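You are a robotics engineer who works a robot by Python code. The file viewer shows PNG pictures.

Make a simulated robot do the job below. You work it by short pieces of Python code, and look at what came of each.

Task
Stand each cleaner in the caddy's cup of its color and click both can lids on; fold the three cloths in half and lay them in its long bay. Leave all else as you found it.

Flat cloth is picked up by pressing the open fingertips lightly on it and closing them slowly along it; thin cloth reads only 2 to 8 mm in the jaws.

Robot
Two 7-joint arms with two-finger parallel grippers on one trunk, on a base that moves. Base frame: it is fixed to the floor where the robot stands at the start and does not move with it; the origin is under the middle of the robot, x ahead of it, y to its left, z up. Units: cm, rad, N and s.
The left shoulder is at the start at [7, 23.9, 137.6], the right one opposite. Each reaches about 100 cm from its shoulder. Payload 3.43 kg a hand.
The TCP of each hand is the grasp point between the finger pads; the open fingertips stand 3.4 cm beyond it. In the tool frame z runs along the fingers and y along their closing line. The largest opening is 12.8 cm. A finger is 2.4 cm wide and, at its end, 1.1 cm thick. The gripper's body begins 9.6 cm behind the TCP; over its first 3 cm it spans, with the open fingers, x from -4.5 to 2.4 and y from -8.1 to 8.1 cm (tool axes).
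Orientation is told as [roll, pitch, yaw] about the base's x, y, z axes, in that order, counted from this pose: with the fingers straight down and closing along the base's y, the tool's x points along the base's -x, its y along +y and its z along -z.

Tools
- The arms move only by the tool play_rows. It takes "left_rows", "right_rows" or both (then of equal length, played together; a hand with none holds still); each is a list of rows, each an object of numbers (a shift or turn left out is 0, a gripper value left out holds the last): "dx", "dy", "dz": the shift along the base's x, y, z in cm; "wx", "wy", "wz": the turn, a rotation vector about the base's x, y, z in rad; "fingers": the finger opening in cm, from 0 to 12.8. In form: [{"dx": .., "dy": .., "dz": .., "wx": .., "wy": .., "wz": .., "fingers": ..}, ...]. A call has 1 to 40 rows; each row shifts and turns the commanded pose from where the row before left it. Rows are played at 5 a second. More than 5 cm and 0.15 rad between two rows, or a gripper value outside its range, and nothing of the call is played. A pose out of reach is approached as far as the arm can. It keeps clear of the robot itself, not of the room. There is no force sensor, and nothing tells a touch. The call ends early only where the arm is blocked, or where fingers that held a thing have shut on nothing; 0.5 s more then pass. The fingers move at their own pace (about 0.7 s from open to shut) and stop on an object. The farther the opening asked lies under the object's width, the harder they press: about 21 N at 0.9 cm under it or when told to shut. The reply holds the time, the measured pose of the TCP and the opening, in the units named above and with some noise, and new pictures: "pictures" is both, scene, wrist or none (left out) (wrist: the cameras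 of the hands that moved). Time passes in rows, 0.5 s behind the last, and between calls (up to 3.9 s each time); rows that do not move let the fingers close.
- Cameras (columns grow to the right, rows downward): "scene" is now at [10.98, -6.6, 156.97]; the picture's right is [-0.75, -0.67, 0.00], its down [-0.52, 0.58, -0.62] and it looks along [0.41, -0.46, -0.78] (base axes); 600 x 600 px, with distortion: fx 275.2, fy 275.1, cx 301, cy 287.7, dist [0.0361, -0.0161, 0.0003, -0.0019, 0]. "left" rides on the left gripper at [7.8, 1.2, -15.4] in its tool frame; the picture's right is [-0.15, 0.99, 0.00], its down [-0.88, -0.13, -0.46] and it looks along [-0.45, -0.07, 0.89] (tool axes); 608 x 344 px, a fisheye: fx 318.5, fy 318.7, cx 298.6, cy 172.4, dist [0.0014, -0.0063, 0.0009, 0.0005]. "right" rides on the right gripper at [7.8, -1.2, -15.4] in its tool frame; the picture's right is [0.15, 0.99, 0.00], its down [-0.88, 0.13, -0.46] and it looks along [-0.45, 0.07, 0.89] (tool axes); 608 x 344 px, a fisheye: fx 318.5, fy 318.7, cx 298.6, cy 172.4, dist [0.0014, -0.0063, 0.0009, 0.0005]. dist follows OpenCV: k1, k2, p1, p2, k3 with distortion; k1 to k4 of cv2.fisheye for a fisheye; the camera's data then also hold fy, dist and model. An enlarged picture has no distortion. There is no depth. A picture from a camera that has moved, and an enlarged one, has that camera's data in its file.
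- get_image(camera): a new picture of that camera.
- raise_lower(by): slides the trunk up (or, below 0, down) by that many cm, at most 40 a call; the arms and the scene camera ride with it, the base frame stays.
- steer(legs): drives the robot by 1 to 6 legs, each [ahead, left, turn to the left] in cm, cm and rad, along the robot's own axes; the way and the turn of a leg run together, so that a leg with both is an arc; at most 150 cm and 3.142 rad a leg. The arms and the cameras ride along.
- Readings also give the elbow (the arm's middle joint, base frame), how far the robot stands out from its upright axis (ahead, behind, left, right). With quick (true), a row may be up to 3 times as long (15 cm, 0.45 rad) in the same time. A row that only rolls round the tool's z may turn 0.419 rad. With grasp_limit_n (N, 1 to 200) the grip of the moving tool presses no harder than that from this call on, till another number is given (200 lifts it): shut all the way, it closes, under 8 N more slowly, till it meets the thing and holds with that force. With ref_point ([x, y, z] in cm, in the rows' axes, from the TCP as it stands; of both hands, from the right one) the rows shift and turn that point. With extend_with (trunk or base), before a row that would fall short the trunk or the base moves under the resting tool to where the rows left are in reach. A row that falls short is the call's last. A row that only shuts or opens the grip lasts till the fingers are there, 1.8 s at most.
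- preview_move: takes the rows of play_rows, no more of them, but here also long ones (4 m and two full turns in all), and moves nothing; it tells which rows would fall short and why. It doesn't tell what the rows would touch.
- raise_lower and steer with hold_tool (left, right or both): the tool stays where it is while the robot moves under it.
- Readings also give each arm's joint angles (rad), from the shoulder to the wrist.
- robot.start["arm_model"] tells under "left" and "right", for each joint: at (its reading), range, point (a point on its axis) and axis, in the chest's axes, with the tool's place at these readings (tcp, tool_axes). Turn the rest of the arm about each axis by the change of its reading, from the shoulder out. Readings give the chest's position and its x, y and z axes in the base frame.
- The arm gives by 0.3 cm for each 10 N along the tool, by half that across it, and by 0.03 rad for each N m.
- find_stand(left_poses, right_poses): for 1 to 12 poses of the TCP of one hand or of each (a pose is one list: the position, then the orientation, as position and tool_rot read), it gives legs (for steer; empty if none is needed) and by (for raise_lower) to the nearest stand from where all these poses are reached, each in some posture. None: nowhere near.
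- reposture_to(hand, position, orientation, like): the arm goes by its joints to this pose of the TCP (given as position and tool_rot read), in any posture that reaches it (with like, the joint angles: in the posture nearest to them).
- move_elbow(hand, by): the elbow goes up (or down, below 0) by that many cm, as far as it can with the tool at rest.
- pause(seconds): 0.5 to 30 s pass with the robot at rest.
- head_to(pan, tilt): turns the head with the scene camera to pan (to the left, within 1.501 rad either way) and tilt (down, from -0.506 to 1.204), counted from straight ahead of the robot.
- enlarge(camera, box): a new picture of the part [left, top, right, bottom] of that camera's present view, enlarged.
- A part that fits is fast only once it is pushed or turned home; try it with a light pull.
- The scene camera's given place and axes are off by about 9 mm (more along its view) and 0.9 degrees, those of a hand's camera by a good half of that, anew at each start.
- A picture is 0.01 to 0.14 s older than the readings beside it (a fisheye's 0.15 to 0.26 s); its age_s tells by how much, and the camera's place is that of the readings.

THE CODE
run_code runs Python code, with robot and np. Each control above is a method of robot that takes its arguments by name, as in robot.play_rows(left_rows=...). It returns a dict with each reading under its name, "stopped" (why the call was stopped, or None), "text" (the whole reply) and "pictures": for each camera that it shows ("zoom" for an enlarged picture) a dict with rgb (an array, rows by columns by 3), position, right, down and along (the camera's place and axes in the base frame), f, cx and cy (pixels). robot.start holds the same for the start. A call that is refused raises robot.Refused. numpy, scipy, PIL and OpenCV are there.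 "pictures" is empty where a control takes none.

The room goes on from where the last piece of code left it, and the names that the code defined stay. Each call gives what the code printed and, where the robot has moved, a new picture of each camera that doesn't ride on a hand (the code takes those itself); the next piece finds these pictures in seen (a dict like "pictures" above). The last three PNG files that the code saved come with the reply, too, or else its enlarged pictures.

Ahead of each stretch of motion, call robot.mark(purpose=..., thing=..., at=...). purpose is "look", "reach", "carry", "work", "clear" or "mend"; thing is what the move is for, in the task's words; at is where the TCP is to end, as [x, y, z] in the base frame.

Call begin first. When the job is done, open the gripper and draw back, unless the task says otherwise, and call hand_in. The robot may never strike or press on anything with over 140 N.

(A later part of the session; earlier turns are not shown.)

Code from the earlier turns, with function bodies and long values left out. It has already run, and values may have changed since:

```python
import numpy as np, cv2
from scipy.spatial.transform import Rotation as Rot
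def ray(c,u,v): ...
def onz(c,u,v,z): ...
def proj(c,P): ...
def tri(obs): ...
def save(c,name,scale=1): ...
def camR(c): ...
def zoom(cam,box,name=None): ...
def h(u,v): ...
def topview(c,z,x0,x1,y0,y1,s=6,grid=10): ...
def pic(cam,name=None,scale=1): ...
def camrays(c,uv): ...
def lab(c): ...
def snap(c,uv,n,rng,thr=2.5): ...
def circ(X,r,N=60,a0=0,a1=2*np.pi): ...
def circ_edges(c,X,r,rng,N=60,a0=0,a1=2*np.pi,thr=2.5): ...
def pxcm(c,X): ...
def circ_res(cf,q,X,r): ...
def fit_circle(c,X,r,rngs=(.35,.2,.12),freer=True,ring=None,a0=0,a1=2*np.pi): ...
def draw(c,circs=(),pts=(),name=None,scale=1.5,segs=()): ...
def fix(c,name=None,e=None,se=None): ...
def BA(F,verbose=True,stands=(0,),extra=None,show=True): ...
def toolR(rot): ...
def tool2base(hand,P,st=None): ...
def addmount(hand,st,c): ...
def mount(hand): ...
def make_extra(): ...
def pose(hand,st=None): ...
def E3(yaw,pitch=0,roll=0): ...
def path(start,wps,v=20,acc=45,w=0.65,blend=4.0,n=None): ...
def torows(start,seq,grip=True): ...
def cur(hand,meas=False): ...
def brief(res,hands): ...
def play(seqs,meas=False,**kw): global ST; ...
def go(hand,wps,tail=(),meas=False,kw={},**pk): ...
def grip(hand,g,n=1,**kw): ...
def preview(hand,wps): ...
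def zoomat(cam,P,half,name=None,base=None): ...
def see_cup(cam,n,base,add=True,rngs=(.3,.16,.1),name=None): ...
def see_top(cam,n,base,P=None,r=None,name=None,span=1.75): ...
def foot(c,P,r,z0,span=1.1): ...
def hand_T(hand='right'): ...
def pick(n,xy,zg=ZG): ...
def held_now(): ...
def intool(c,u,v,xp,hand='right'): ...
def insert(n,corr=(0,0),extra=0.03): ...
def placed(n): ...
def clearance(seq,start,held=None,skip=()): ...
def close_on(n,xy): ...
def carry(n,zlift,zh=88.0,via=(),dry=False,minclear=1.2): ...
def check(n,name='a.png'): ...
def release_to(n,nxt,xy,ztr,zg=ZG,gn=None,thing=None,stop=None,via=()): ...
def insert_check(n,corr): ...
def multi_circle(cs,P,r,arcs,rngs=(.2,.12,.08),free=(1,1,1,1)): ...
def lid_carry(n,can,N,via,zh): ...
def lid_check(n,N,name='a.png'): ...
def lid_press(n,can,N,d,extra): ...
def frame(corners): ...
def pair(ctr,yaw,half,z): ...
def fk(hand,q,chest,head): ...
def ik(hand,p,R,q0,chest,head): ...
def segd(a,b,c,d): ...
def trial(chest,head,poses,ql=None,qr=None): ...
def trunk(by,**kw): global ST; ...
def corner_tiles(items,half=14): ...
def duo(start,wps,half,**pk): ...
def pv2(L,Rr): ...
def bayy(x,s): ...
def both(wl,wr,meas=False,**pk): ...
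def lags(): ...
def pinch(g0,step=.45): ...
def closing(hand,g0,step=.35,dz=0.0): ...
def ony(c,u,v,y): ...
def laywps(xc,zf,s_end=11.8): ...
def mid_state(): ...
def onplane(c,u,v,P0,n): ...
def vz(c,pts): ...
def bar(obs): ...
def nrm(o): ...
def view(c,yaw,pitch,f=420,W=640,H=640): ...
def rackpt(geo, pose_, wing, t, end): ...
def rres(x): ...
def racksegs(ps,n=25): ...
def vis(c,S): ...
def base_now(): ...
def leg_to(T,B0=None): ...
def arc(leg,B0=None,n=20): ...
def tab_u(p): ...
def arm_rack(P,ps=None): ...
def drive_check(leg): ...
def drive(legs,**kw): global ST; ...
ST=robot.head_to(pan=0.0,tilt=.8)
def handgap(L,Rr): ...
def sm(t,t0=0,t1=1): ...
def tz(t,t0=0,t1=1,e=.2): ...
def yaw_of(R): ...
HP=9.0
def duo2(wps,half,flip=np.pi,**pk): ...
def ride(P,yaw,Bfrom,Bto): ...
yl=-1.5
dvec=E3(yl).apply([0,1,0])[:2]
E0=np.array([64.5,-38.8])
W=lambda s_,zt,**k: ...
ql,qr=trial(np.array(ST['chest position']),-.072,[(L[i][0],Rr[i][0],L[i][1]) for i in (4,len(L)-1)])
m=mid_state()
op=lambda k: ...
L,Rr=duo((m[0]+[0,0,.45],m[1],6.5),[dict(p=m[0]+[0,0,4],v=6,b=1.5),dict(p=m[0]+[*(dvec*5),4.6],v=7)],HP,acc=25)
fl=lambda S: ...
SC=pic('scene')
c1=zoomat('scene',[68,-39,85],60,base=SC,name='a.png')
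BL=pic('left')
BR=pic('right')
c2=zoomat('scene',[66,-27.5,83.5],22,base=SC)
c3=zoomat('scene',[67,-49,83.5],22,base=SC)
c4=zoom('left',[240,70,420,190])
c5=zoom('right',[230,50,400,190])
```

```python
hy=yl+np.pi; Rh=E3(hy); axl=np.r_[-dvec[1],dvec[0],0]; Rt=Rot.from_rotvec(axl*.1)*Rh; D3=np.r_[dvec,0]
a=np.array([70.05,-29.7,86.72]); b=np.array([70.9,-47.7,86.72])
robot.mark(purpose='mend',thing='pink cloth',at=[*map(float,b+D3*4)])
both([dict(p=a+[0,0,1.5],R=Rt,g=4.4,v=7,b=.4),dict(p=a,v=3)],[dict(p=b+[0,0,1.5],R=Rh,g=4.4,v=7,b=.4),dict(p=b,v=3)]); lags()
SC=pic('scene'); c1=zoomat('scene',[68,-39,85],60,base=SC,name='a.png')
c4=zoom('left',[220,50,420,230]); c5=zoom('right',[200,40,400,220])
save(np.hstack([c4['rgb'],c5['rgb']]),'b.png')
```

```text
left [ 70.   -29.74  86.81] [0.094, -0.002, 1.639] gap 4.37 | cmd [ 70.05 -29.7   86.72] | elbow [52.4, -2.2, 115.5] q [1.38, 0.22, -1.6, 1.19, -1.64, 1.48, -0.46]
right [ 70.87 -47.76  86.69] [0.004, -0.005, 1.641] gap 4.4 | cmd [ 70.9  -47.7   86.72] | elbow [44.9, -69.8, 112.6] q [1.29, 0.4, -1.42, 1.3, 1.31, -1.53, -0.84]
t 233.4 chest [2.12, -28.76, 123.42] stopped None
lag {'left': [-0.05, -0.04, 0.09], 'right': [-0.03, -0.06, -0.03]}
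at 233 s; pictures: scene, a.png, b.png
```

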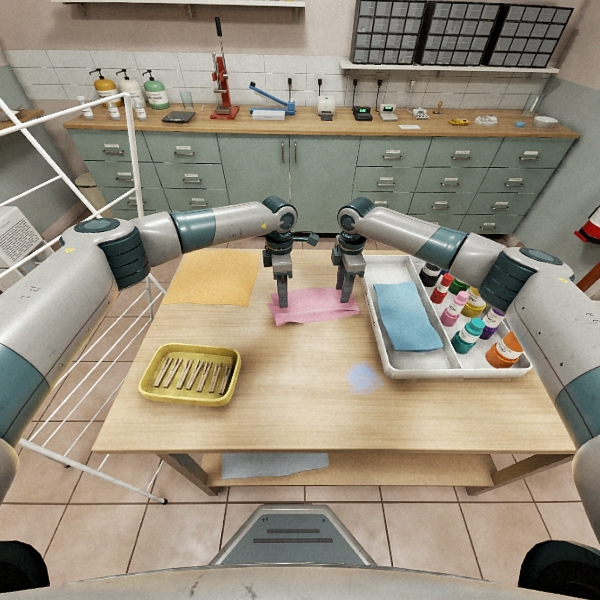

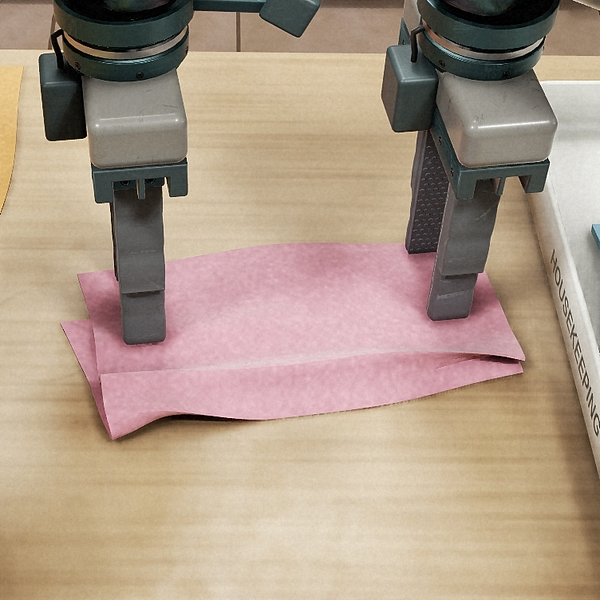

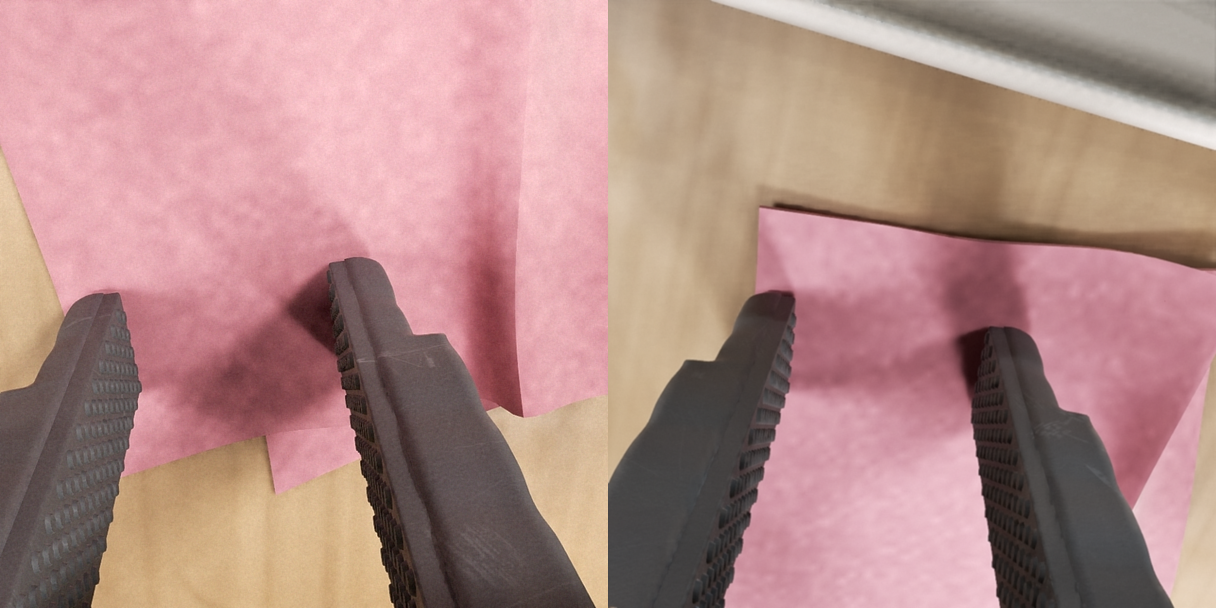

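```python
b2=b+[0,0,-.2]
both([dict(p=a+[0,0,-.02],v=.2,b=0),dict(p=a+D3*2.6+[0,0,-.02],v=3)],[dict(p=b2,v=1,b=0),dict(p=b2+D3*4+[0,0,-.05],v=3.5)]); lags()
SC=pic('scene'); c1=zoomat('scene',[68,-39,85],60,base=SC,name='a.png')
c4=zoom('left',[220,50,460,270]); c5=zoom('right',[200,30,440,250])
save(np.hstack([c4['rgb'],c5['rgb']]),'b.png')
```

```text
left [ 72.54 -29.6   86.83] [0.101, -0.002, 1.639] gap 4.35 | cmd [ 72.64 -29.52  86.7 ] | elbow [52.5, -4.2, 115.5] q [1.39, 0.17, -1.59, 1.04, -1.62, 1.49, -0.56]
right [ 74.76 -47.42  86.65] [0.005, -0.004, 1.641] gap 4.4 | cmd [ 74.89 -47.42  86.47] | elbow [46.4, -66.1, 113.1] q [1.31, 0.31, -1.41, 1.08, 1.32, -1.52, -0.96]
t 235.3 chest [2.02, -28.74, 123.43] stopped None
lag {'left': [-0.1, -0.08, 0.13], 'right': [-0.13, -0.0, 0.18]}
at 235 s; pictures: scene, a.png, b.png
```

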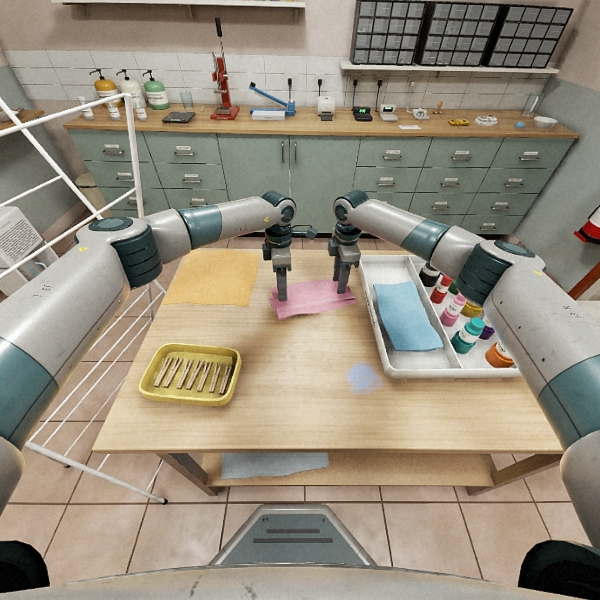

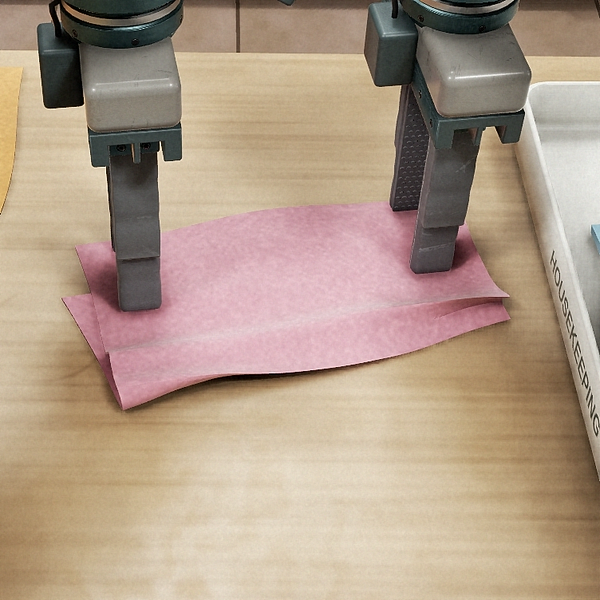

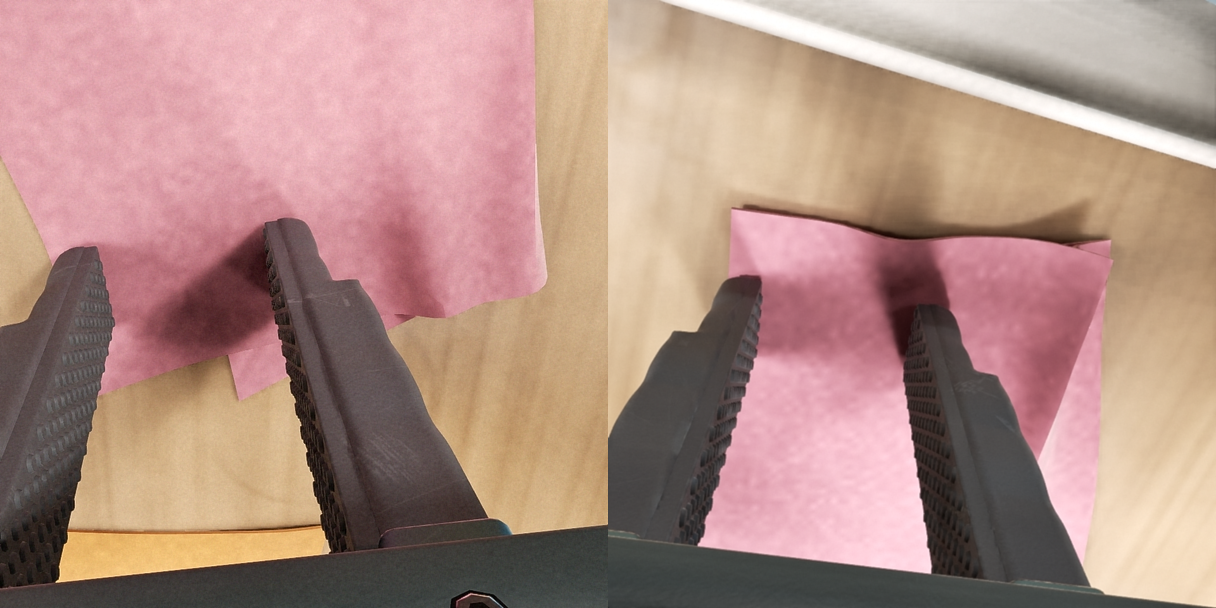

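```python
p0=cur('left')[0]; R1_=Rot.from_rotvec(axl*.025)*Rh; p1=np.r_[p0[:2]-dvec*.26,86.47]
s=[((p0+p1)/2+[0,0,.02],Rot.from_rotvec(axl*.06)*Rh,4.4),(p1,R1_,4.4)]
for g in (3.95,3.5,3.05,2.6,2.15,1.7): s.append((p1-D3*(4.4-g)/2+[0,0,-.005*(4.4-g)],R1_,g))
p2=s[-1][0]
s+=[(p2+[0,0,.35],R1_,1.0),(p2+[0,0,.6],Rh,0.),(p2+[0,0,.65],Rh,0.),(p2+[0,0,.7],Rh,0.)]
play({'left':s}); lags()
SC=pic('scene'); c1=zoomat('scene',[70,-30,85],30,base=SC,name='a.png')
c4=zoom('left',[220,50,460,270],'b.png')
```

```text
left [ 71.05 -29.7   87.05] [0.004, -0.002, 1.641] gap 0.27 | cmd [ 71.04 -29.63  87.16] | elbow [52.4, -1.61, 115.9] q [1.4, 0.23, -1.62, 1.24, -1.71, 1.44, -0.41]
t 237.9 chest [2.1, -28.75, 123.42] stopped None
lag {'left': [0.01, -0.07, -0.11], 'right': [-0.09, 0.04, 0.18]}
at 238 s; pictures: scene, a.png, b.png
```

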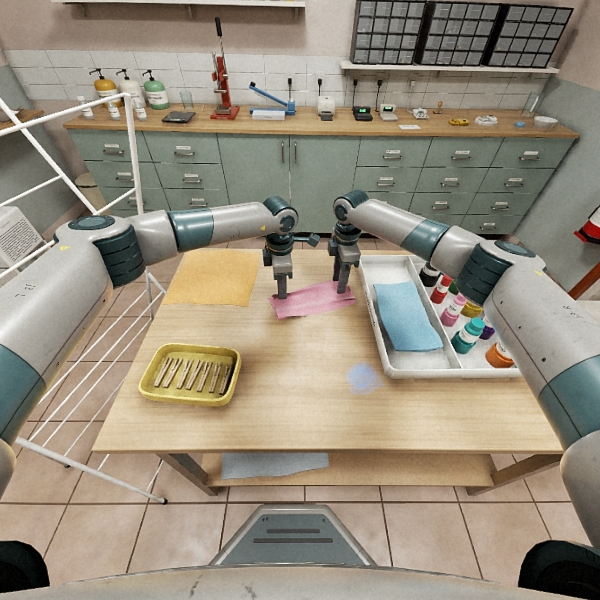

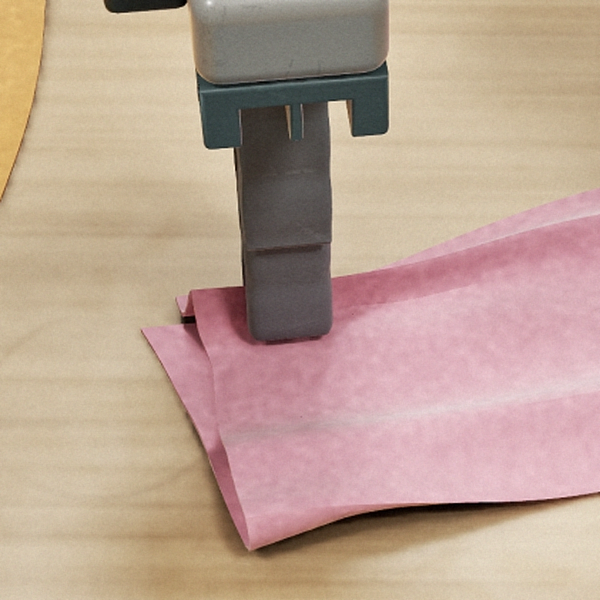

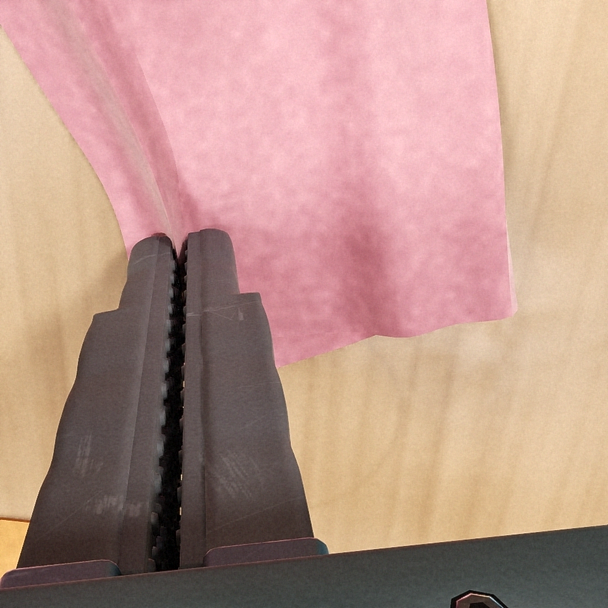

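```python
import inspect
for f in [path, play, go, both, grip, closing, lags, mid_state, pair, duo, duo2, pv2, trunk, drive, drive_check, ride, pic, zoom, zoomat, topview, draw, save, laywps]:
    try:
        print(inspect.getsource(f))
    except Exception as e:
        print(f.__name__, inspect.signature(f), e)
```

```text
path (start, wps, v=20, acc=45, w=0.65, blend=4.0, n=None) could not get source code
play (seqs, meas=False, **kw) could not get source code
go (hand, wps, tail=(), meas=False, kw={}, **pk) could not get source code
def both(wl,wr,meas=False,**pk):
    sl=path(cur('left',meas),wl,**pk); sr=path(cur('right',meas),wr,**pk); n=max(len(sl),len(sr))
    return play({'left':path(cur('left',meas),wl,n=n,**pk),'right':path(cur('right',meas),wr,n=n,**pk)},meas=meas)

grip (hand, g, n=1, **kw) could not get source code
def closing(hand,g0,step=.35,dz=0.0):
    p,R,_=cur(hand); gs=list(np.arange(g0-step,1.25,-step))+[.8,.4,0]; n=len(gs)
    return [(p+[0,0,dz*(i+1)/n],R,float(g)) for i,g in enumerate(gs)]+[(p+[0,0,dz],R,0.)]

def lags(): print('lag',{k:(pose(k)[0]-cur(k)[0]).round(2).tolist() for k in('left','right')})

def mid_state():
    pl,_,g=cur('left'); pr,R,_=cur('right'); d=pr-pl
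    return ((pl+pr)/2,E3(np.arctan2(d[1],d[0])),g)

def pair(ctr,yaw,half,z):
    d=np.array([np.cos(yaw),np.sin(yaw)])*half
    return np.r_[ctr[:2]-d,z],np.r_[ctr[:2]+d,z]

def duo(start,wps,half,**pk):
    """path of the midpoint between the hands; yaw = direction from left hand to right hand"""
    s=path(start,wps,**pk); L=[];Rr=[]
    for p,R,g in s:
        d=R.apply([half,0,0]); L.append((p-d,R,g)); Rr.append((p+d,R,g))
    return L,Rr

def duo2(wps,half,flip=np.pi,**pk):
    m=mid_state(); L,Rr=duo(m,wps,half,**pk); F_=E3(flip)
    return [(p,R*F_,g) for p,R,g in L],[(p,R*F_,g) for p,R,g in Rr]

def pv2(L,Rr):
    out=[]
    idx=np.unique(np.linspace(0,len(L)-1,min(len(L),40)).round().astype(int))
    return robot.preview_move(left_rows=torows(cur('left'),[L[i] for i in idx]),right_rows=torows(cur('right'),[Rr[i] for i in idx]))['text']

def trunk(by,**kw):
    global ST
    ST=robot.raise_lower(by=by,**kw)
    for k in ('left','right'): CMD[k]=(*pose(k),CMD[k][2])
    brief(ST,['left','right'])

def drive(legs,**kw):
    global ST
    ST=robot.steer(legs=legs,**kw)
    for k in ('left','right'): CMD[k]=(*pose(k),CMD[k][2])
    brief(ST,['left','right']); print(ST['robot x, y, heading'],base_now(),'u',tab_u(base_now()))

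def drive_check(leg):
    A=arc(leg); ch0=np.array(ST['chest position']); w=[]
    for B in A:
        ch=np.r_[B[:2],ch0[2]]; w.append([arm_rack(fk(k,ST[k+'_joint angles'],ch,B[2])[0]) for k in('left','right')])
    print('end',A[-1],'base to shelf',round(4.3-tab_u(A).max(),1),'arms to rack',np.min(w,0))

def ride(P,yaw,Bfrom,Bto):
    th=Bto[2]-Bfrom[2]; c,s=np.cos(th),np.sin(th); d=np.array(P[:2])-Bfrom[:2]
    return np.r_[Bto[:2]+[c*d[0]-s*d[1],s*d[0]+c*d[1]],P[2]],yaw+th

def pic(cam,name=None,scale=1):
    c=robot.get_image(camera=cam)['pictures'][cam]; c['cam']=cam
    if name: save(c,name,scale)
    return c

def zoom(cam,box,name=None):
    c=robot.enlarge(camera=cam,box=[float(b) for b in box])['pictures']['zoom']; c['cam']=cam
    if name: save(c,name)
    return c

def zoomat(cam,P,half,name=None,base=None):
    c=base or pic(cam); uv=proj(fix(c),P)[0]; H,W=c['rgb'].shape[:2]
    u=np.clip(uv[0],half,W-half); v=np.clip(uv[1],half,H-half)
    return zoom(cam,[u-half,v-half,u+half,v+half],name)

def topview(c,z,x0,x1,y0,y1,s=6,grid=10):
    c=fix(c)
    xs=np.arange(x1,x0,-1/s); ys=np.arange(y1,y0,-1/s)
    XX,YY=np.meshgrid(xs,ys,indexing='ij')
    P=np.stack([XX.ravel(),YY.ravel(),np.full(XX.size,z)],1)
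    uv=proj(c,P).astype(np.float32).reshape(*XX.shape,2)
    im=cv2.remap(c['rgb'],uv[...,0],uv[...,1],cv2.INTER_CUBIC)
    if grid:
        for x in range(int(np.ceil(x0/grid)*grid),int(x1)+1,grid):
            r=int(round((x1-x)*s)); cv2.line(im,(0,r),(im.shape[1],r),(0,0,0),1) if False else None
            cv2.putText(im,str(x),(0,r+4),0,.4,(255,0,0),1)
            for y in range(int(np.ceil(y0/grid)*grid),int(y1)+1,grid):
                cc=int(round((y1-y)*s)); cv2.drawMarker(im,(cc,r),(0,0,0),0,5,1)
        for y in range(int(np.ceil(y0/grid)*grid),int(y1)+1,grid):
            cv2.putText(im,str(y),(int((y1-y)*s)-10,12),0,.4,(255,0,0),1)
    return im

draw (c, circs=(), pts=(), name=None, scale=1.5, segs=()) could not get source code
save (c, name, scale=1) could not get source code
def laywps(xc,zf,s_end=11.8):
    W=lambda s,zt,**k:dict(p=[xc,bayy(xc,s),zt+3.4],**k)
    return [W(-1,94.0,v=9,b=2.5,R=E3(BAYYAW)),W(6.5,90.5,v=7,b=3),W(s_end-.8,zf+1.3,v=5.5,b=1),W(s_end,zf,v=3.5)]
at 238 s; pictures: none, as the robot has not moved
```

```python
cs=pic('scene'); cl=pic('left'); cr=pic('right')
save(np.vstack([cl['rgb'],cr['rgb']]),'hands',1.5)
save(topview(cs,83.2,52,88,-56,-16,s=20,grid=5),'top')
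save(cs,'scene',1.5)
print(cur('left'),cur('right')); print(ST.keys())
```

```text
Traceback (most recent call last):
  File "code98", line 2, in <module>
    save(np.vstack([cl['rgb'],cr['rgb']]),'hands',1.5)
    ~~~~^^^^^^^^^^^^^^^^^^^^^^^^^^^^^^^^^^^^^^^^^^^^^^
ValueError: unknown file extension:
at 238 s; pictures: none, as the robot has not moved
```

```python
save(np.vstack([cl['rgb'],cr['rgb']]),'hands.png',1.5)
save(topview(cs,83.2,52,88,-56,-16,s=20,grid=5),'top.png')
save(cs,'scene.png',1.5)
print([ (k,cur(k)[0].round(2),cur(k)[2]) for k in ('left','right')]); print(ST.keys())
```

```text
[('left', array([ 71.04, -29.63,  87.16]), 0.0), ('right', array([ 74.89, -47.42,  86.47]), 4.4)]
dict_keys(['stopped', 'text', 'clock', 'left_position', 'left_tool_rot', 'left_finger_gap', 'left_joint angles', 'left_elbow', 'right_position', 'right_tool_rot', 'right_finger_gap', 'right_joint angles', 'right_elbow', "left joints allow a turn about the tool's z of", 'trunk travel left (down, up)', 'robot x, y, heading', 'stands out', 'chest position', 'chest axes', 'head pan, tilt', 'pictures'])
at 238 s; pictures: hands.png, top.png, scene.png
```

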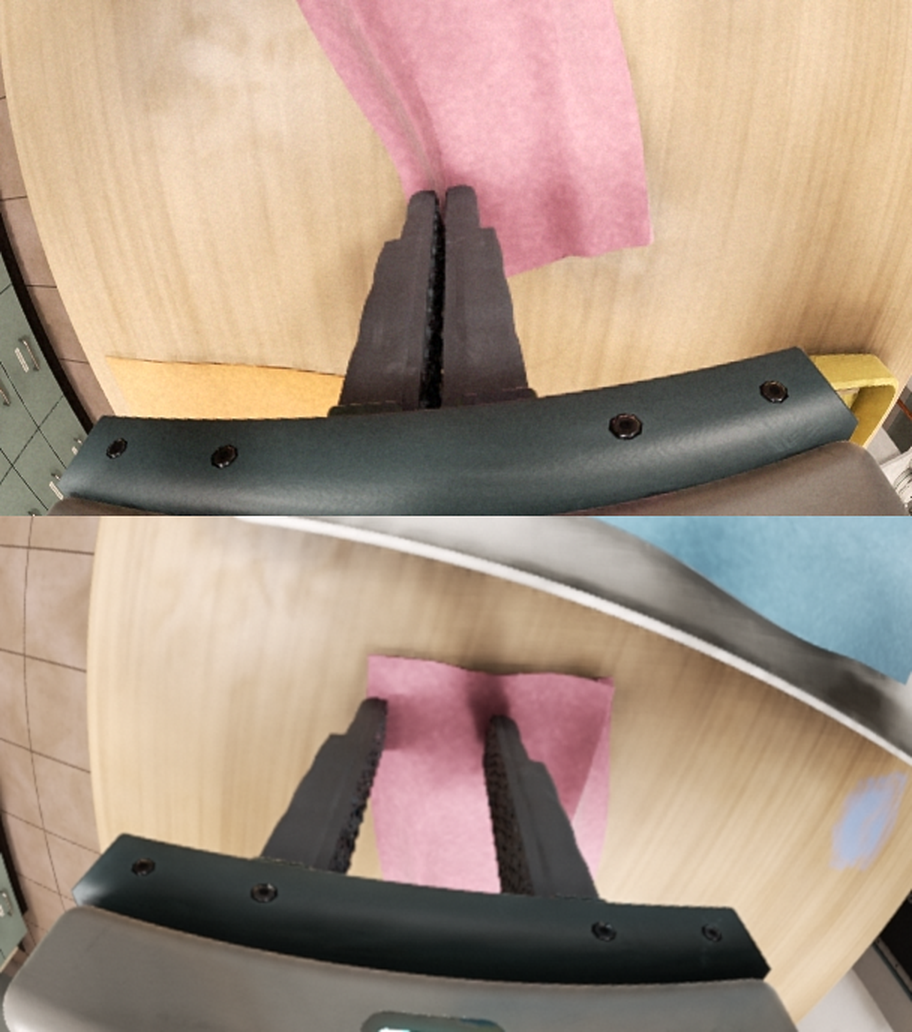

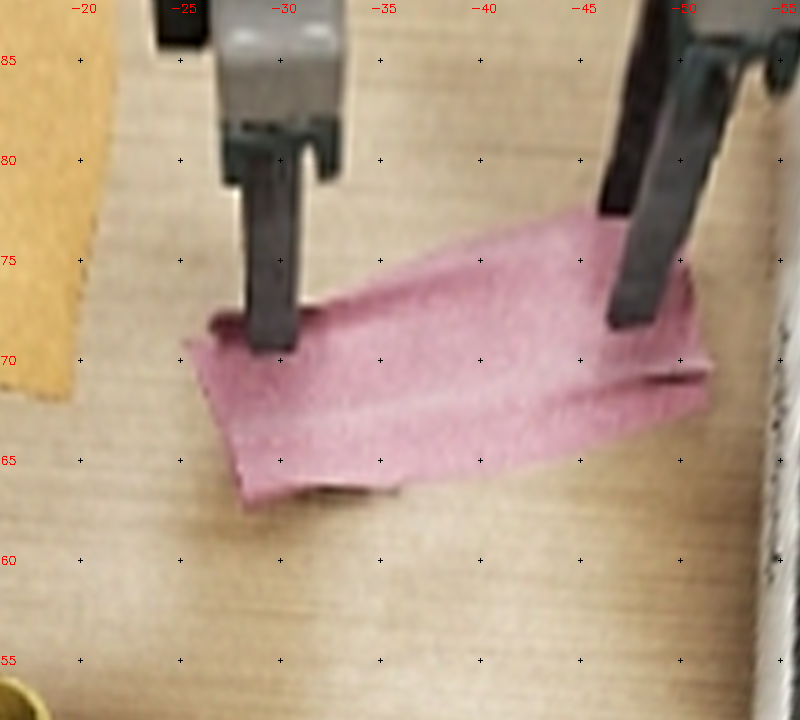

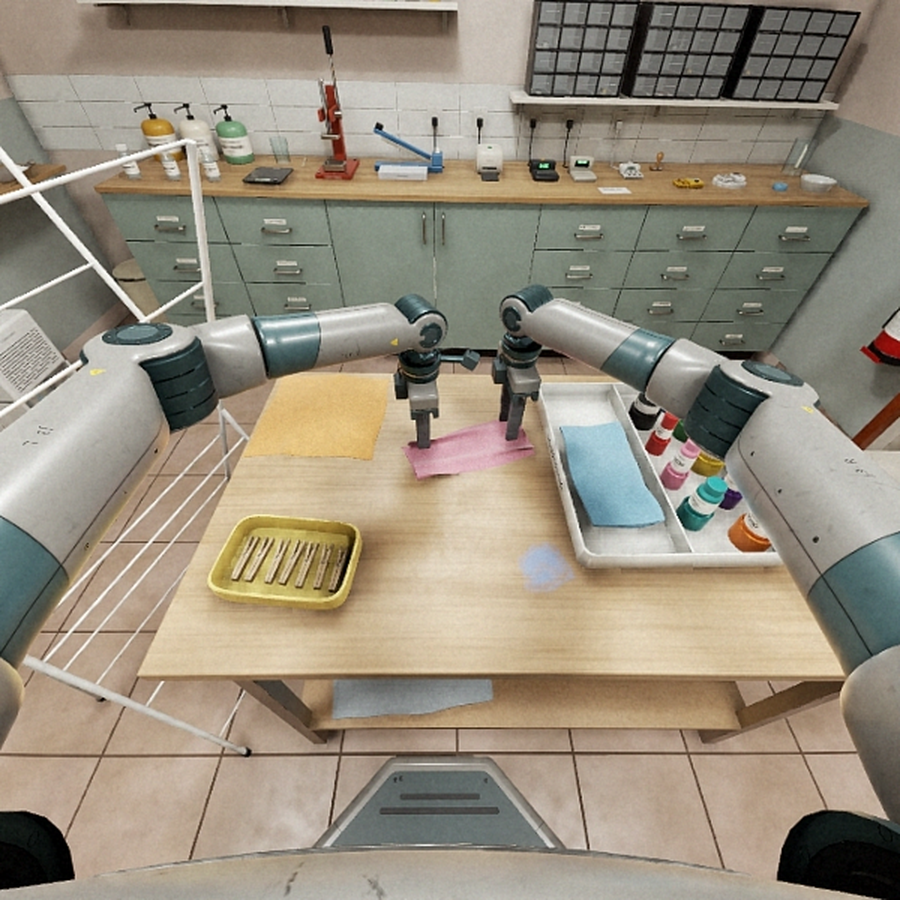

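```python
z1=zoomat('scene',[68,-30,84],35,'z1.png')
z2=zoomat('scene',[71,-46,84],35,'z2.png')
z3=zoom('left',[200,0,460,200],'z3.png')
print(ST['trunk travel left (down, up)'])
```

```text
[-71.5, 22.5]
at 238 s; pictures: z1.png, z2.png, z3.png
```

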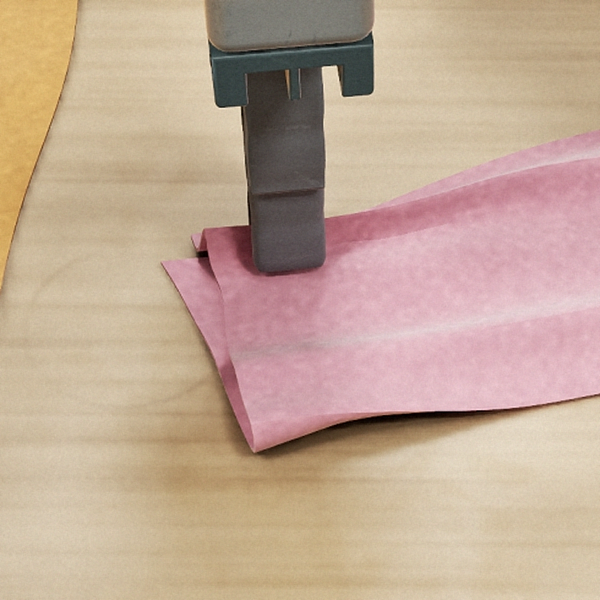

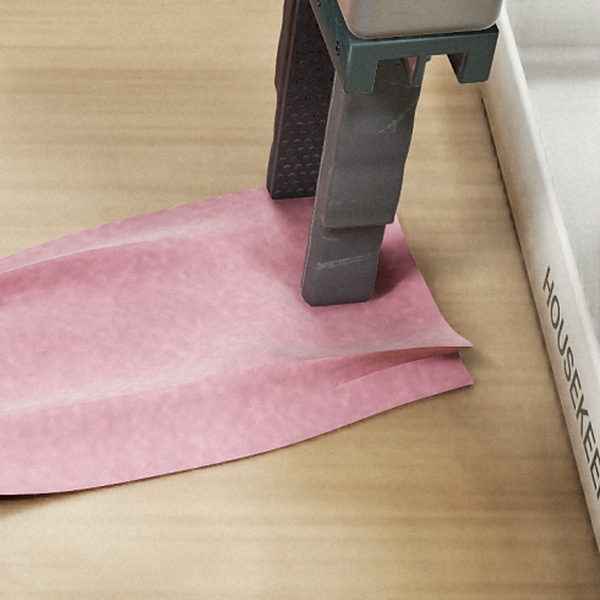

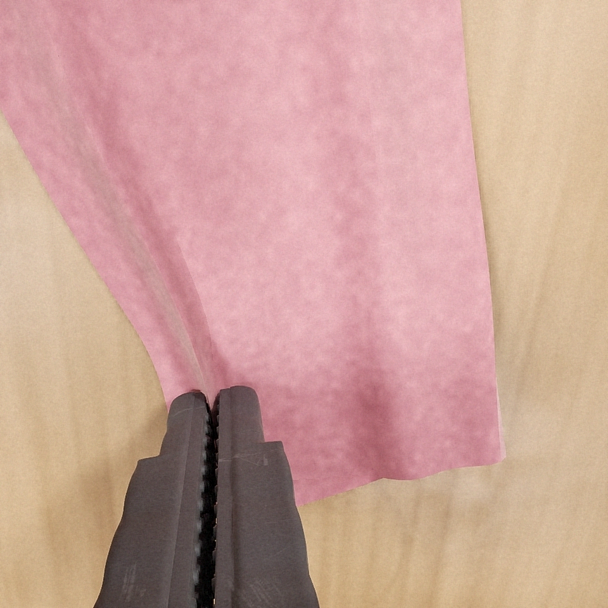

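```python
p,R,g=cur('left')
robot.mark(purpose='mend',thing='pink cloth',at=[70.0,-29.8,89.4])
go('left',[dict(p=[70.0,-29.8,89.4],R=R,g=0,v=5)])
z1=zoomat('scene',[68,-30,84],40,'z1.png')
cl=pic('left','l.png',1.5)
cs=pic('scene'); save(topview(cs,83.2,52,88,-56,-16,s=20,grid=5),'top.png')
```

```text
left [ 70.03 -29.89  89.29] [0.0, 0.0, 1.641] gap 0.28 | cmd [ 70.  -29.8  89.4] | elbow [52.6, -0.8, 117.1] q [1.42, 0.25, -1.6, 1.31, -1.7, 1.46, -0.36]
t 238.8 chest [2.12, -28.75, 123.42] stopped None
at 239 s; pictures: scene, z1.png, l.png, top.png
```

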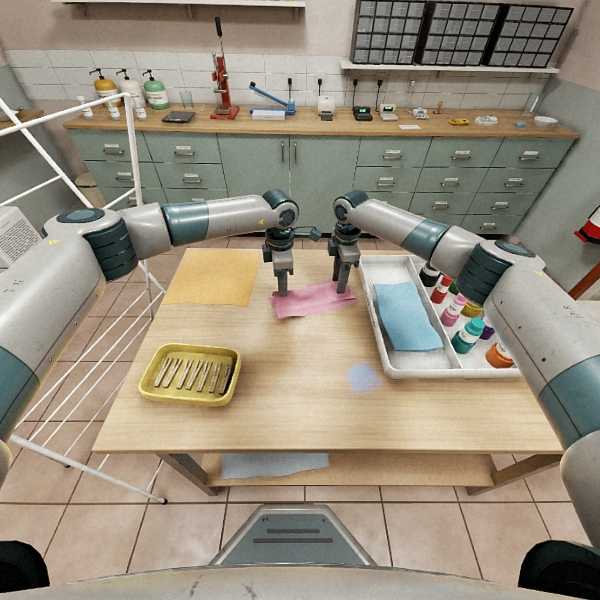

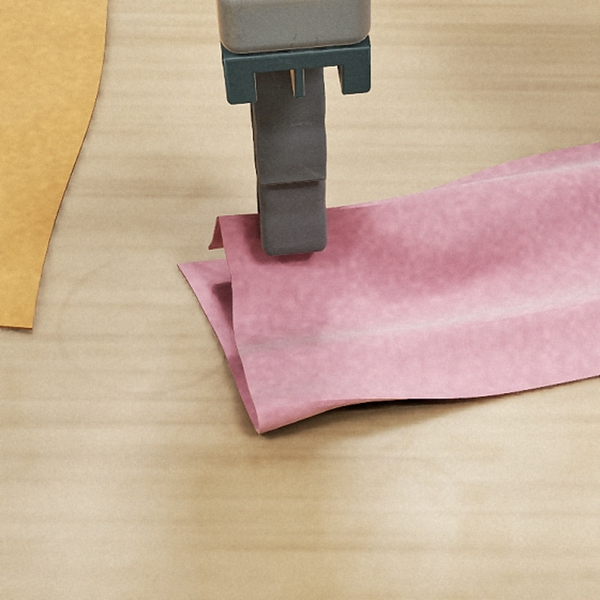

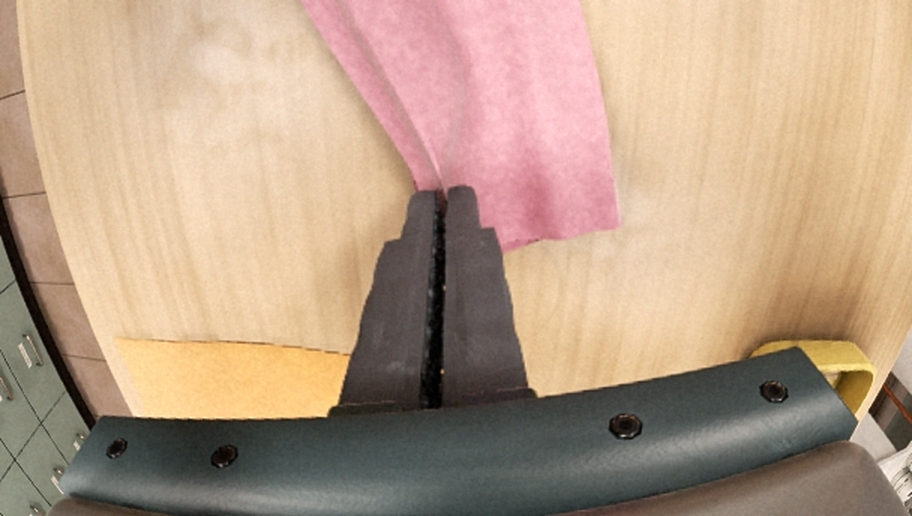

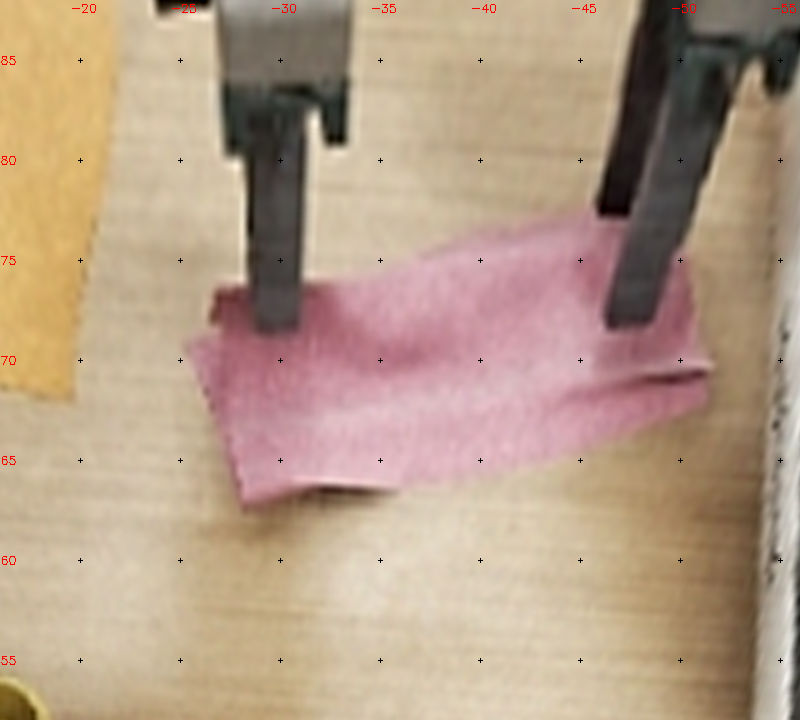

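```python
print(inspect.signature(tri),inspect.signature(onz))
z3=zoom('left',[230,40,450,200],'z3.png')
zs=zoomat('scene',[67,-28,84],25,'z1.png')
print('fold corner tri',tri([(fix(z1),[260,432]),(fix(cl),[618/1.5,228/1.5])]) if True else None)
print('bottom corner',onz(fix(z1),[178,264],83.0))
for z in (83,84,85,86,87,88): print(z,onz(fix(z1),[260,432],z).round(2),onz(fix(z1),[218,215],z).round(2),onz(fix(z1),[209,248],z).round(2))
```

```text
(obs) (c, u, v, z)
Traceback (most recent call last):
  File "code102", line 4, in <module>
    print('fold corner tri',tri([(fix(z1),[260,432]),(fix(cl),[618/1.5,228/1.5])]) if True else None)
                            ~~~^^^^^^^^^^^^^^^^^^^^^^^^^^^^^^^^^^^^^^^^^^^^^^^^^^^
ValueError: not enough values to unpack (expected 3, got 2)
at 239 s; pictures: z3.png, z1.png
```

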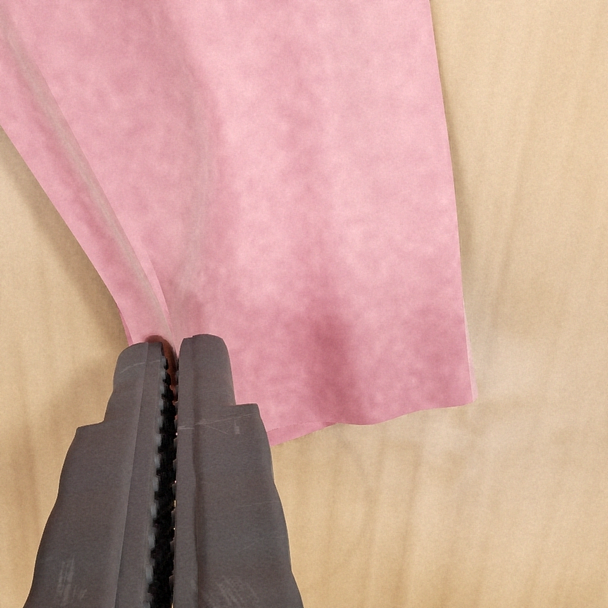

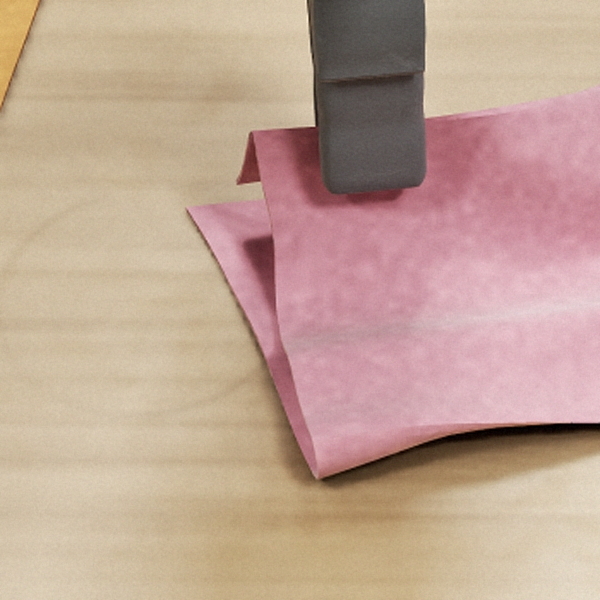

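```python
A=fix(zs);B=fix(z3)
print('fold',tri([(A,320,479),(B,479,400)]))
print('fold top',tri([(A,314,436),(B,471,402)]))
print('kink',tri([(A,283,345),(B,362,424)]))
print('bottom corner',onz(A,186,208,83.0))
for z in (86,87,88,89): print(z,np.round(onz(A,251,131,z),2),np.round(onz(A,237,183,z-2.3),2))
for n,uv in dict(a=(218,265),b=(250,330),c=(278,398),e=(265,201)).items(): print(n,np.round(onz(A,*uv,83.0),2))
```

```text
fold (array([ 61.72, -28.24,  84.  ]), [0.16, 0.16])
fold top (array([ 62.25, -28.34,  84.76]), [0.05, 0.05])
kink (array([ 65.1 , -27.72,  84.55]), [0.12, 0.12])
bottom corner [ 71.07 -25.2   83.  ]
86 [ 70.76 -26.97  86.  ] [ 71.19 -26.51  83.7 ]
87 [ 69.81 -27.02  87.  ] [ 70.27 -26.56  84.7 ]
88 [ 68.86 -27.07  88.  ] [ 69.34 -26.61  85.7 ]
89 [ 67.9  -27.11  89.  ] [ 68.42 -26.67  86.7 ]
a [ 69.13 -26.    83.  ]
b [ 67.   -26.77  83.  ]
c [ 64.86 -27.42  83.  ]
e [ 71.19 -27.16  83.  ]
at 239 s; pictures: none, as the robot has not moved
```

```python
Rl=E3(1.76)
robot.mark(purpose='mend',thing='pink cloth',at=[69.0,-29.2,86.7])
s=path(cur('left'),[dict(p=[70.1,-29.3,87.9],R=Rl,g=0,v=4,b=.5),dict(p=[69.0,-29.2,86.85],R=Rl,g=0,v=3)])
p=s[-1][0]
s+=[(p+[0,0,-0.04*(i+1)],Rl,g) for i,g in enumerate([1.3,1.9,2.5,3.1,3.7])]
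play({'left':s}); lags()
zs=zoomat('scene',[67,-29,84],35,'z1.png')
z3=zoom('left',[190,20,450,220],'z3.png')
cs=pic('scene'); save(topview(cs,83.2,52,88,-56,-16,s=20,grid=5),'top.png')
```

```text
left [ 69.01 -29.17  86.64] [0.004, -0.004, 1.754] gap 3.65 | cmd [ 69.   -29.2   86.65] | elbow [52.2, -0.1, 115.6] q [1.39, 0.27, -1.62, 1.34, -1.72, 1.44, -0.23]
t 241.7 chest [2.07, -28.71, 123.43] stopped None
lag {'left': [0.01, 0.03, -0.01], 'right': [-0.08, 0.11, 0.18]}
at 242 s; pictures: scene, z1.png, z3.png, top.png
```

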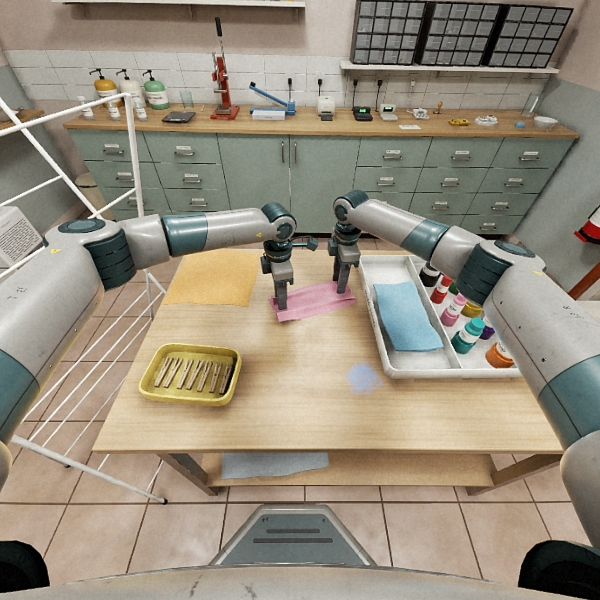

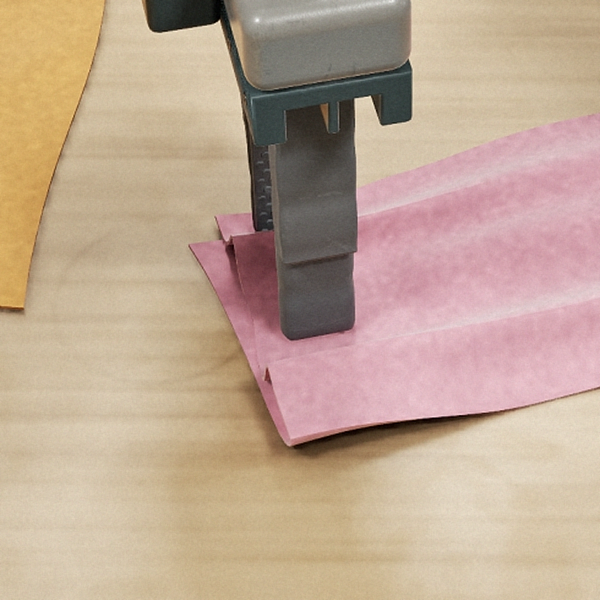

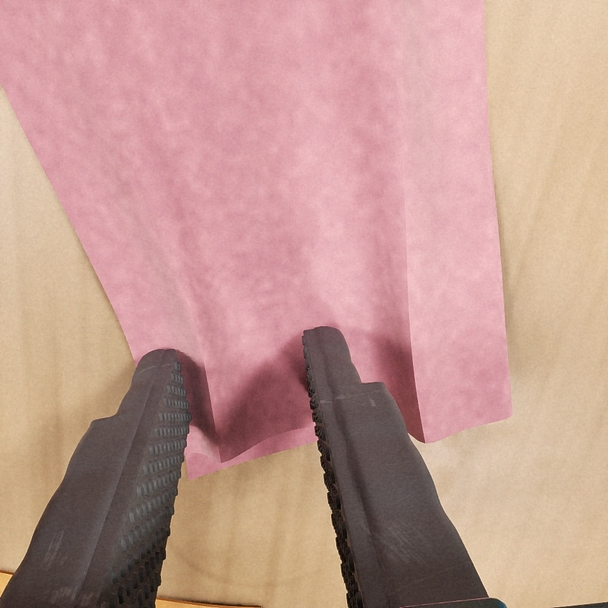

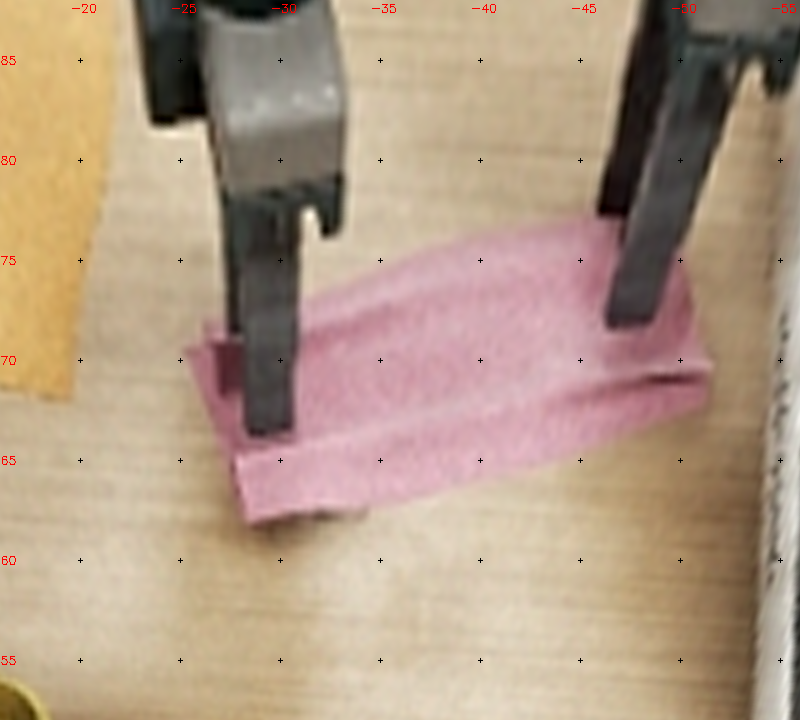

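```python
pl,Rl,_=cur('left'); pr,Rr_,_=cur('right')
robot.mark(purpose='reach',thing='pink cloth',at=[69.0,-29.2,86.5])
gl=[3.7,3.7,3.3,2.9,2.5,2.1]; gr=[4.4,4.0,3.55,3.1,2.65,2.2]
zl=[86.52,86.44,86.45,86.46,86.47,86.48]
sl=[(np.r_[pl[:2],z],Rl,g) for z,g in zip(zl,gl)]
sr=[(pr+[0,0,.01*(i+1)],Rr_,g) for i,g in enumerate(gr)]
play({'left':sl,'right':sr}); lags()
zs=zoomat('scene',[67,-29,84],35,'z1.png')
z2=zoomat('scene',[73,-47,84],35,'z2.png')
z3=zoom('left',[190,20,450,220]); z4=zoom('right',[190,40,450,240])
save(np.hstack([z3['rgb'],z4['rgb']]),'z3.png')
```

```text
left [ 69.1  -29.24  86.62] [-0.002, -0.005, 1.758] gap 2.11 | cmd [ 69.   -29.2   86.48] | elbow [52.2, -0.2, 115.6] q [1.39, 0.27, -1.62, 1.33, -1.73, 1.44, -0.23]
right [ 74.86 -47.4   86.66] [0.002, -0.005, 1.642] gap 2.24 | cmd [ 74.89 -47.42  86.53] | elbow [46.4, -66.2, 113.1] q [1.31, 0.31, -1.41, 1.08, 1.31, -1.52, -0.96]
t 243.4 chest [2.08, -28.72, 123.43] stopped None
lag {'left': [0.1, -0.04, 0.14], 'right': [-0.03, 0.02, 0.13]}
at 244 s; pictures: scene, z1.png, z2.png, z3.png
```

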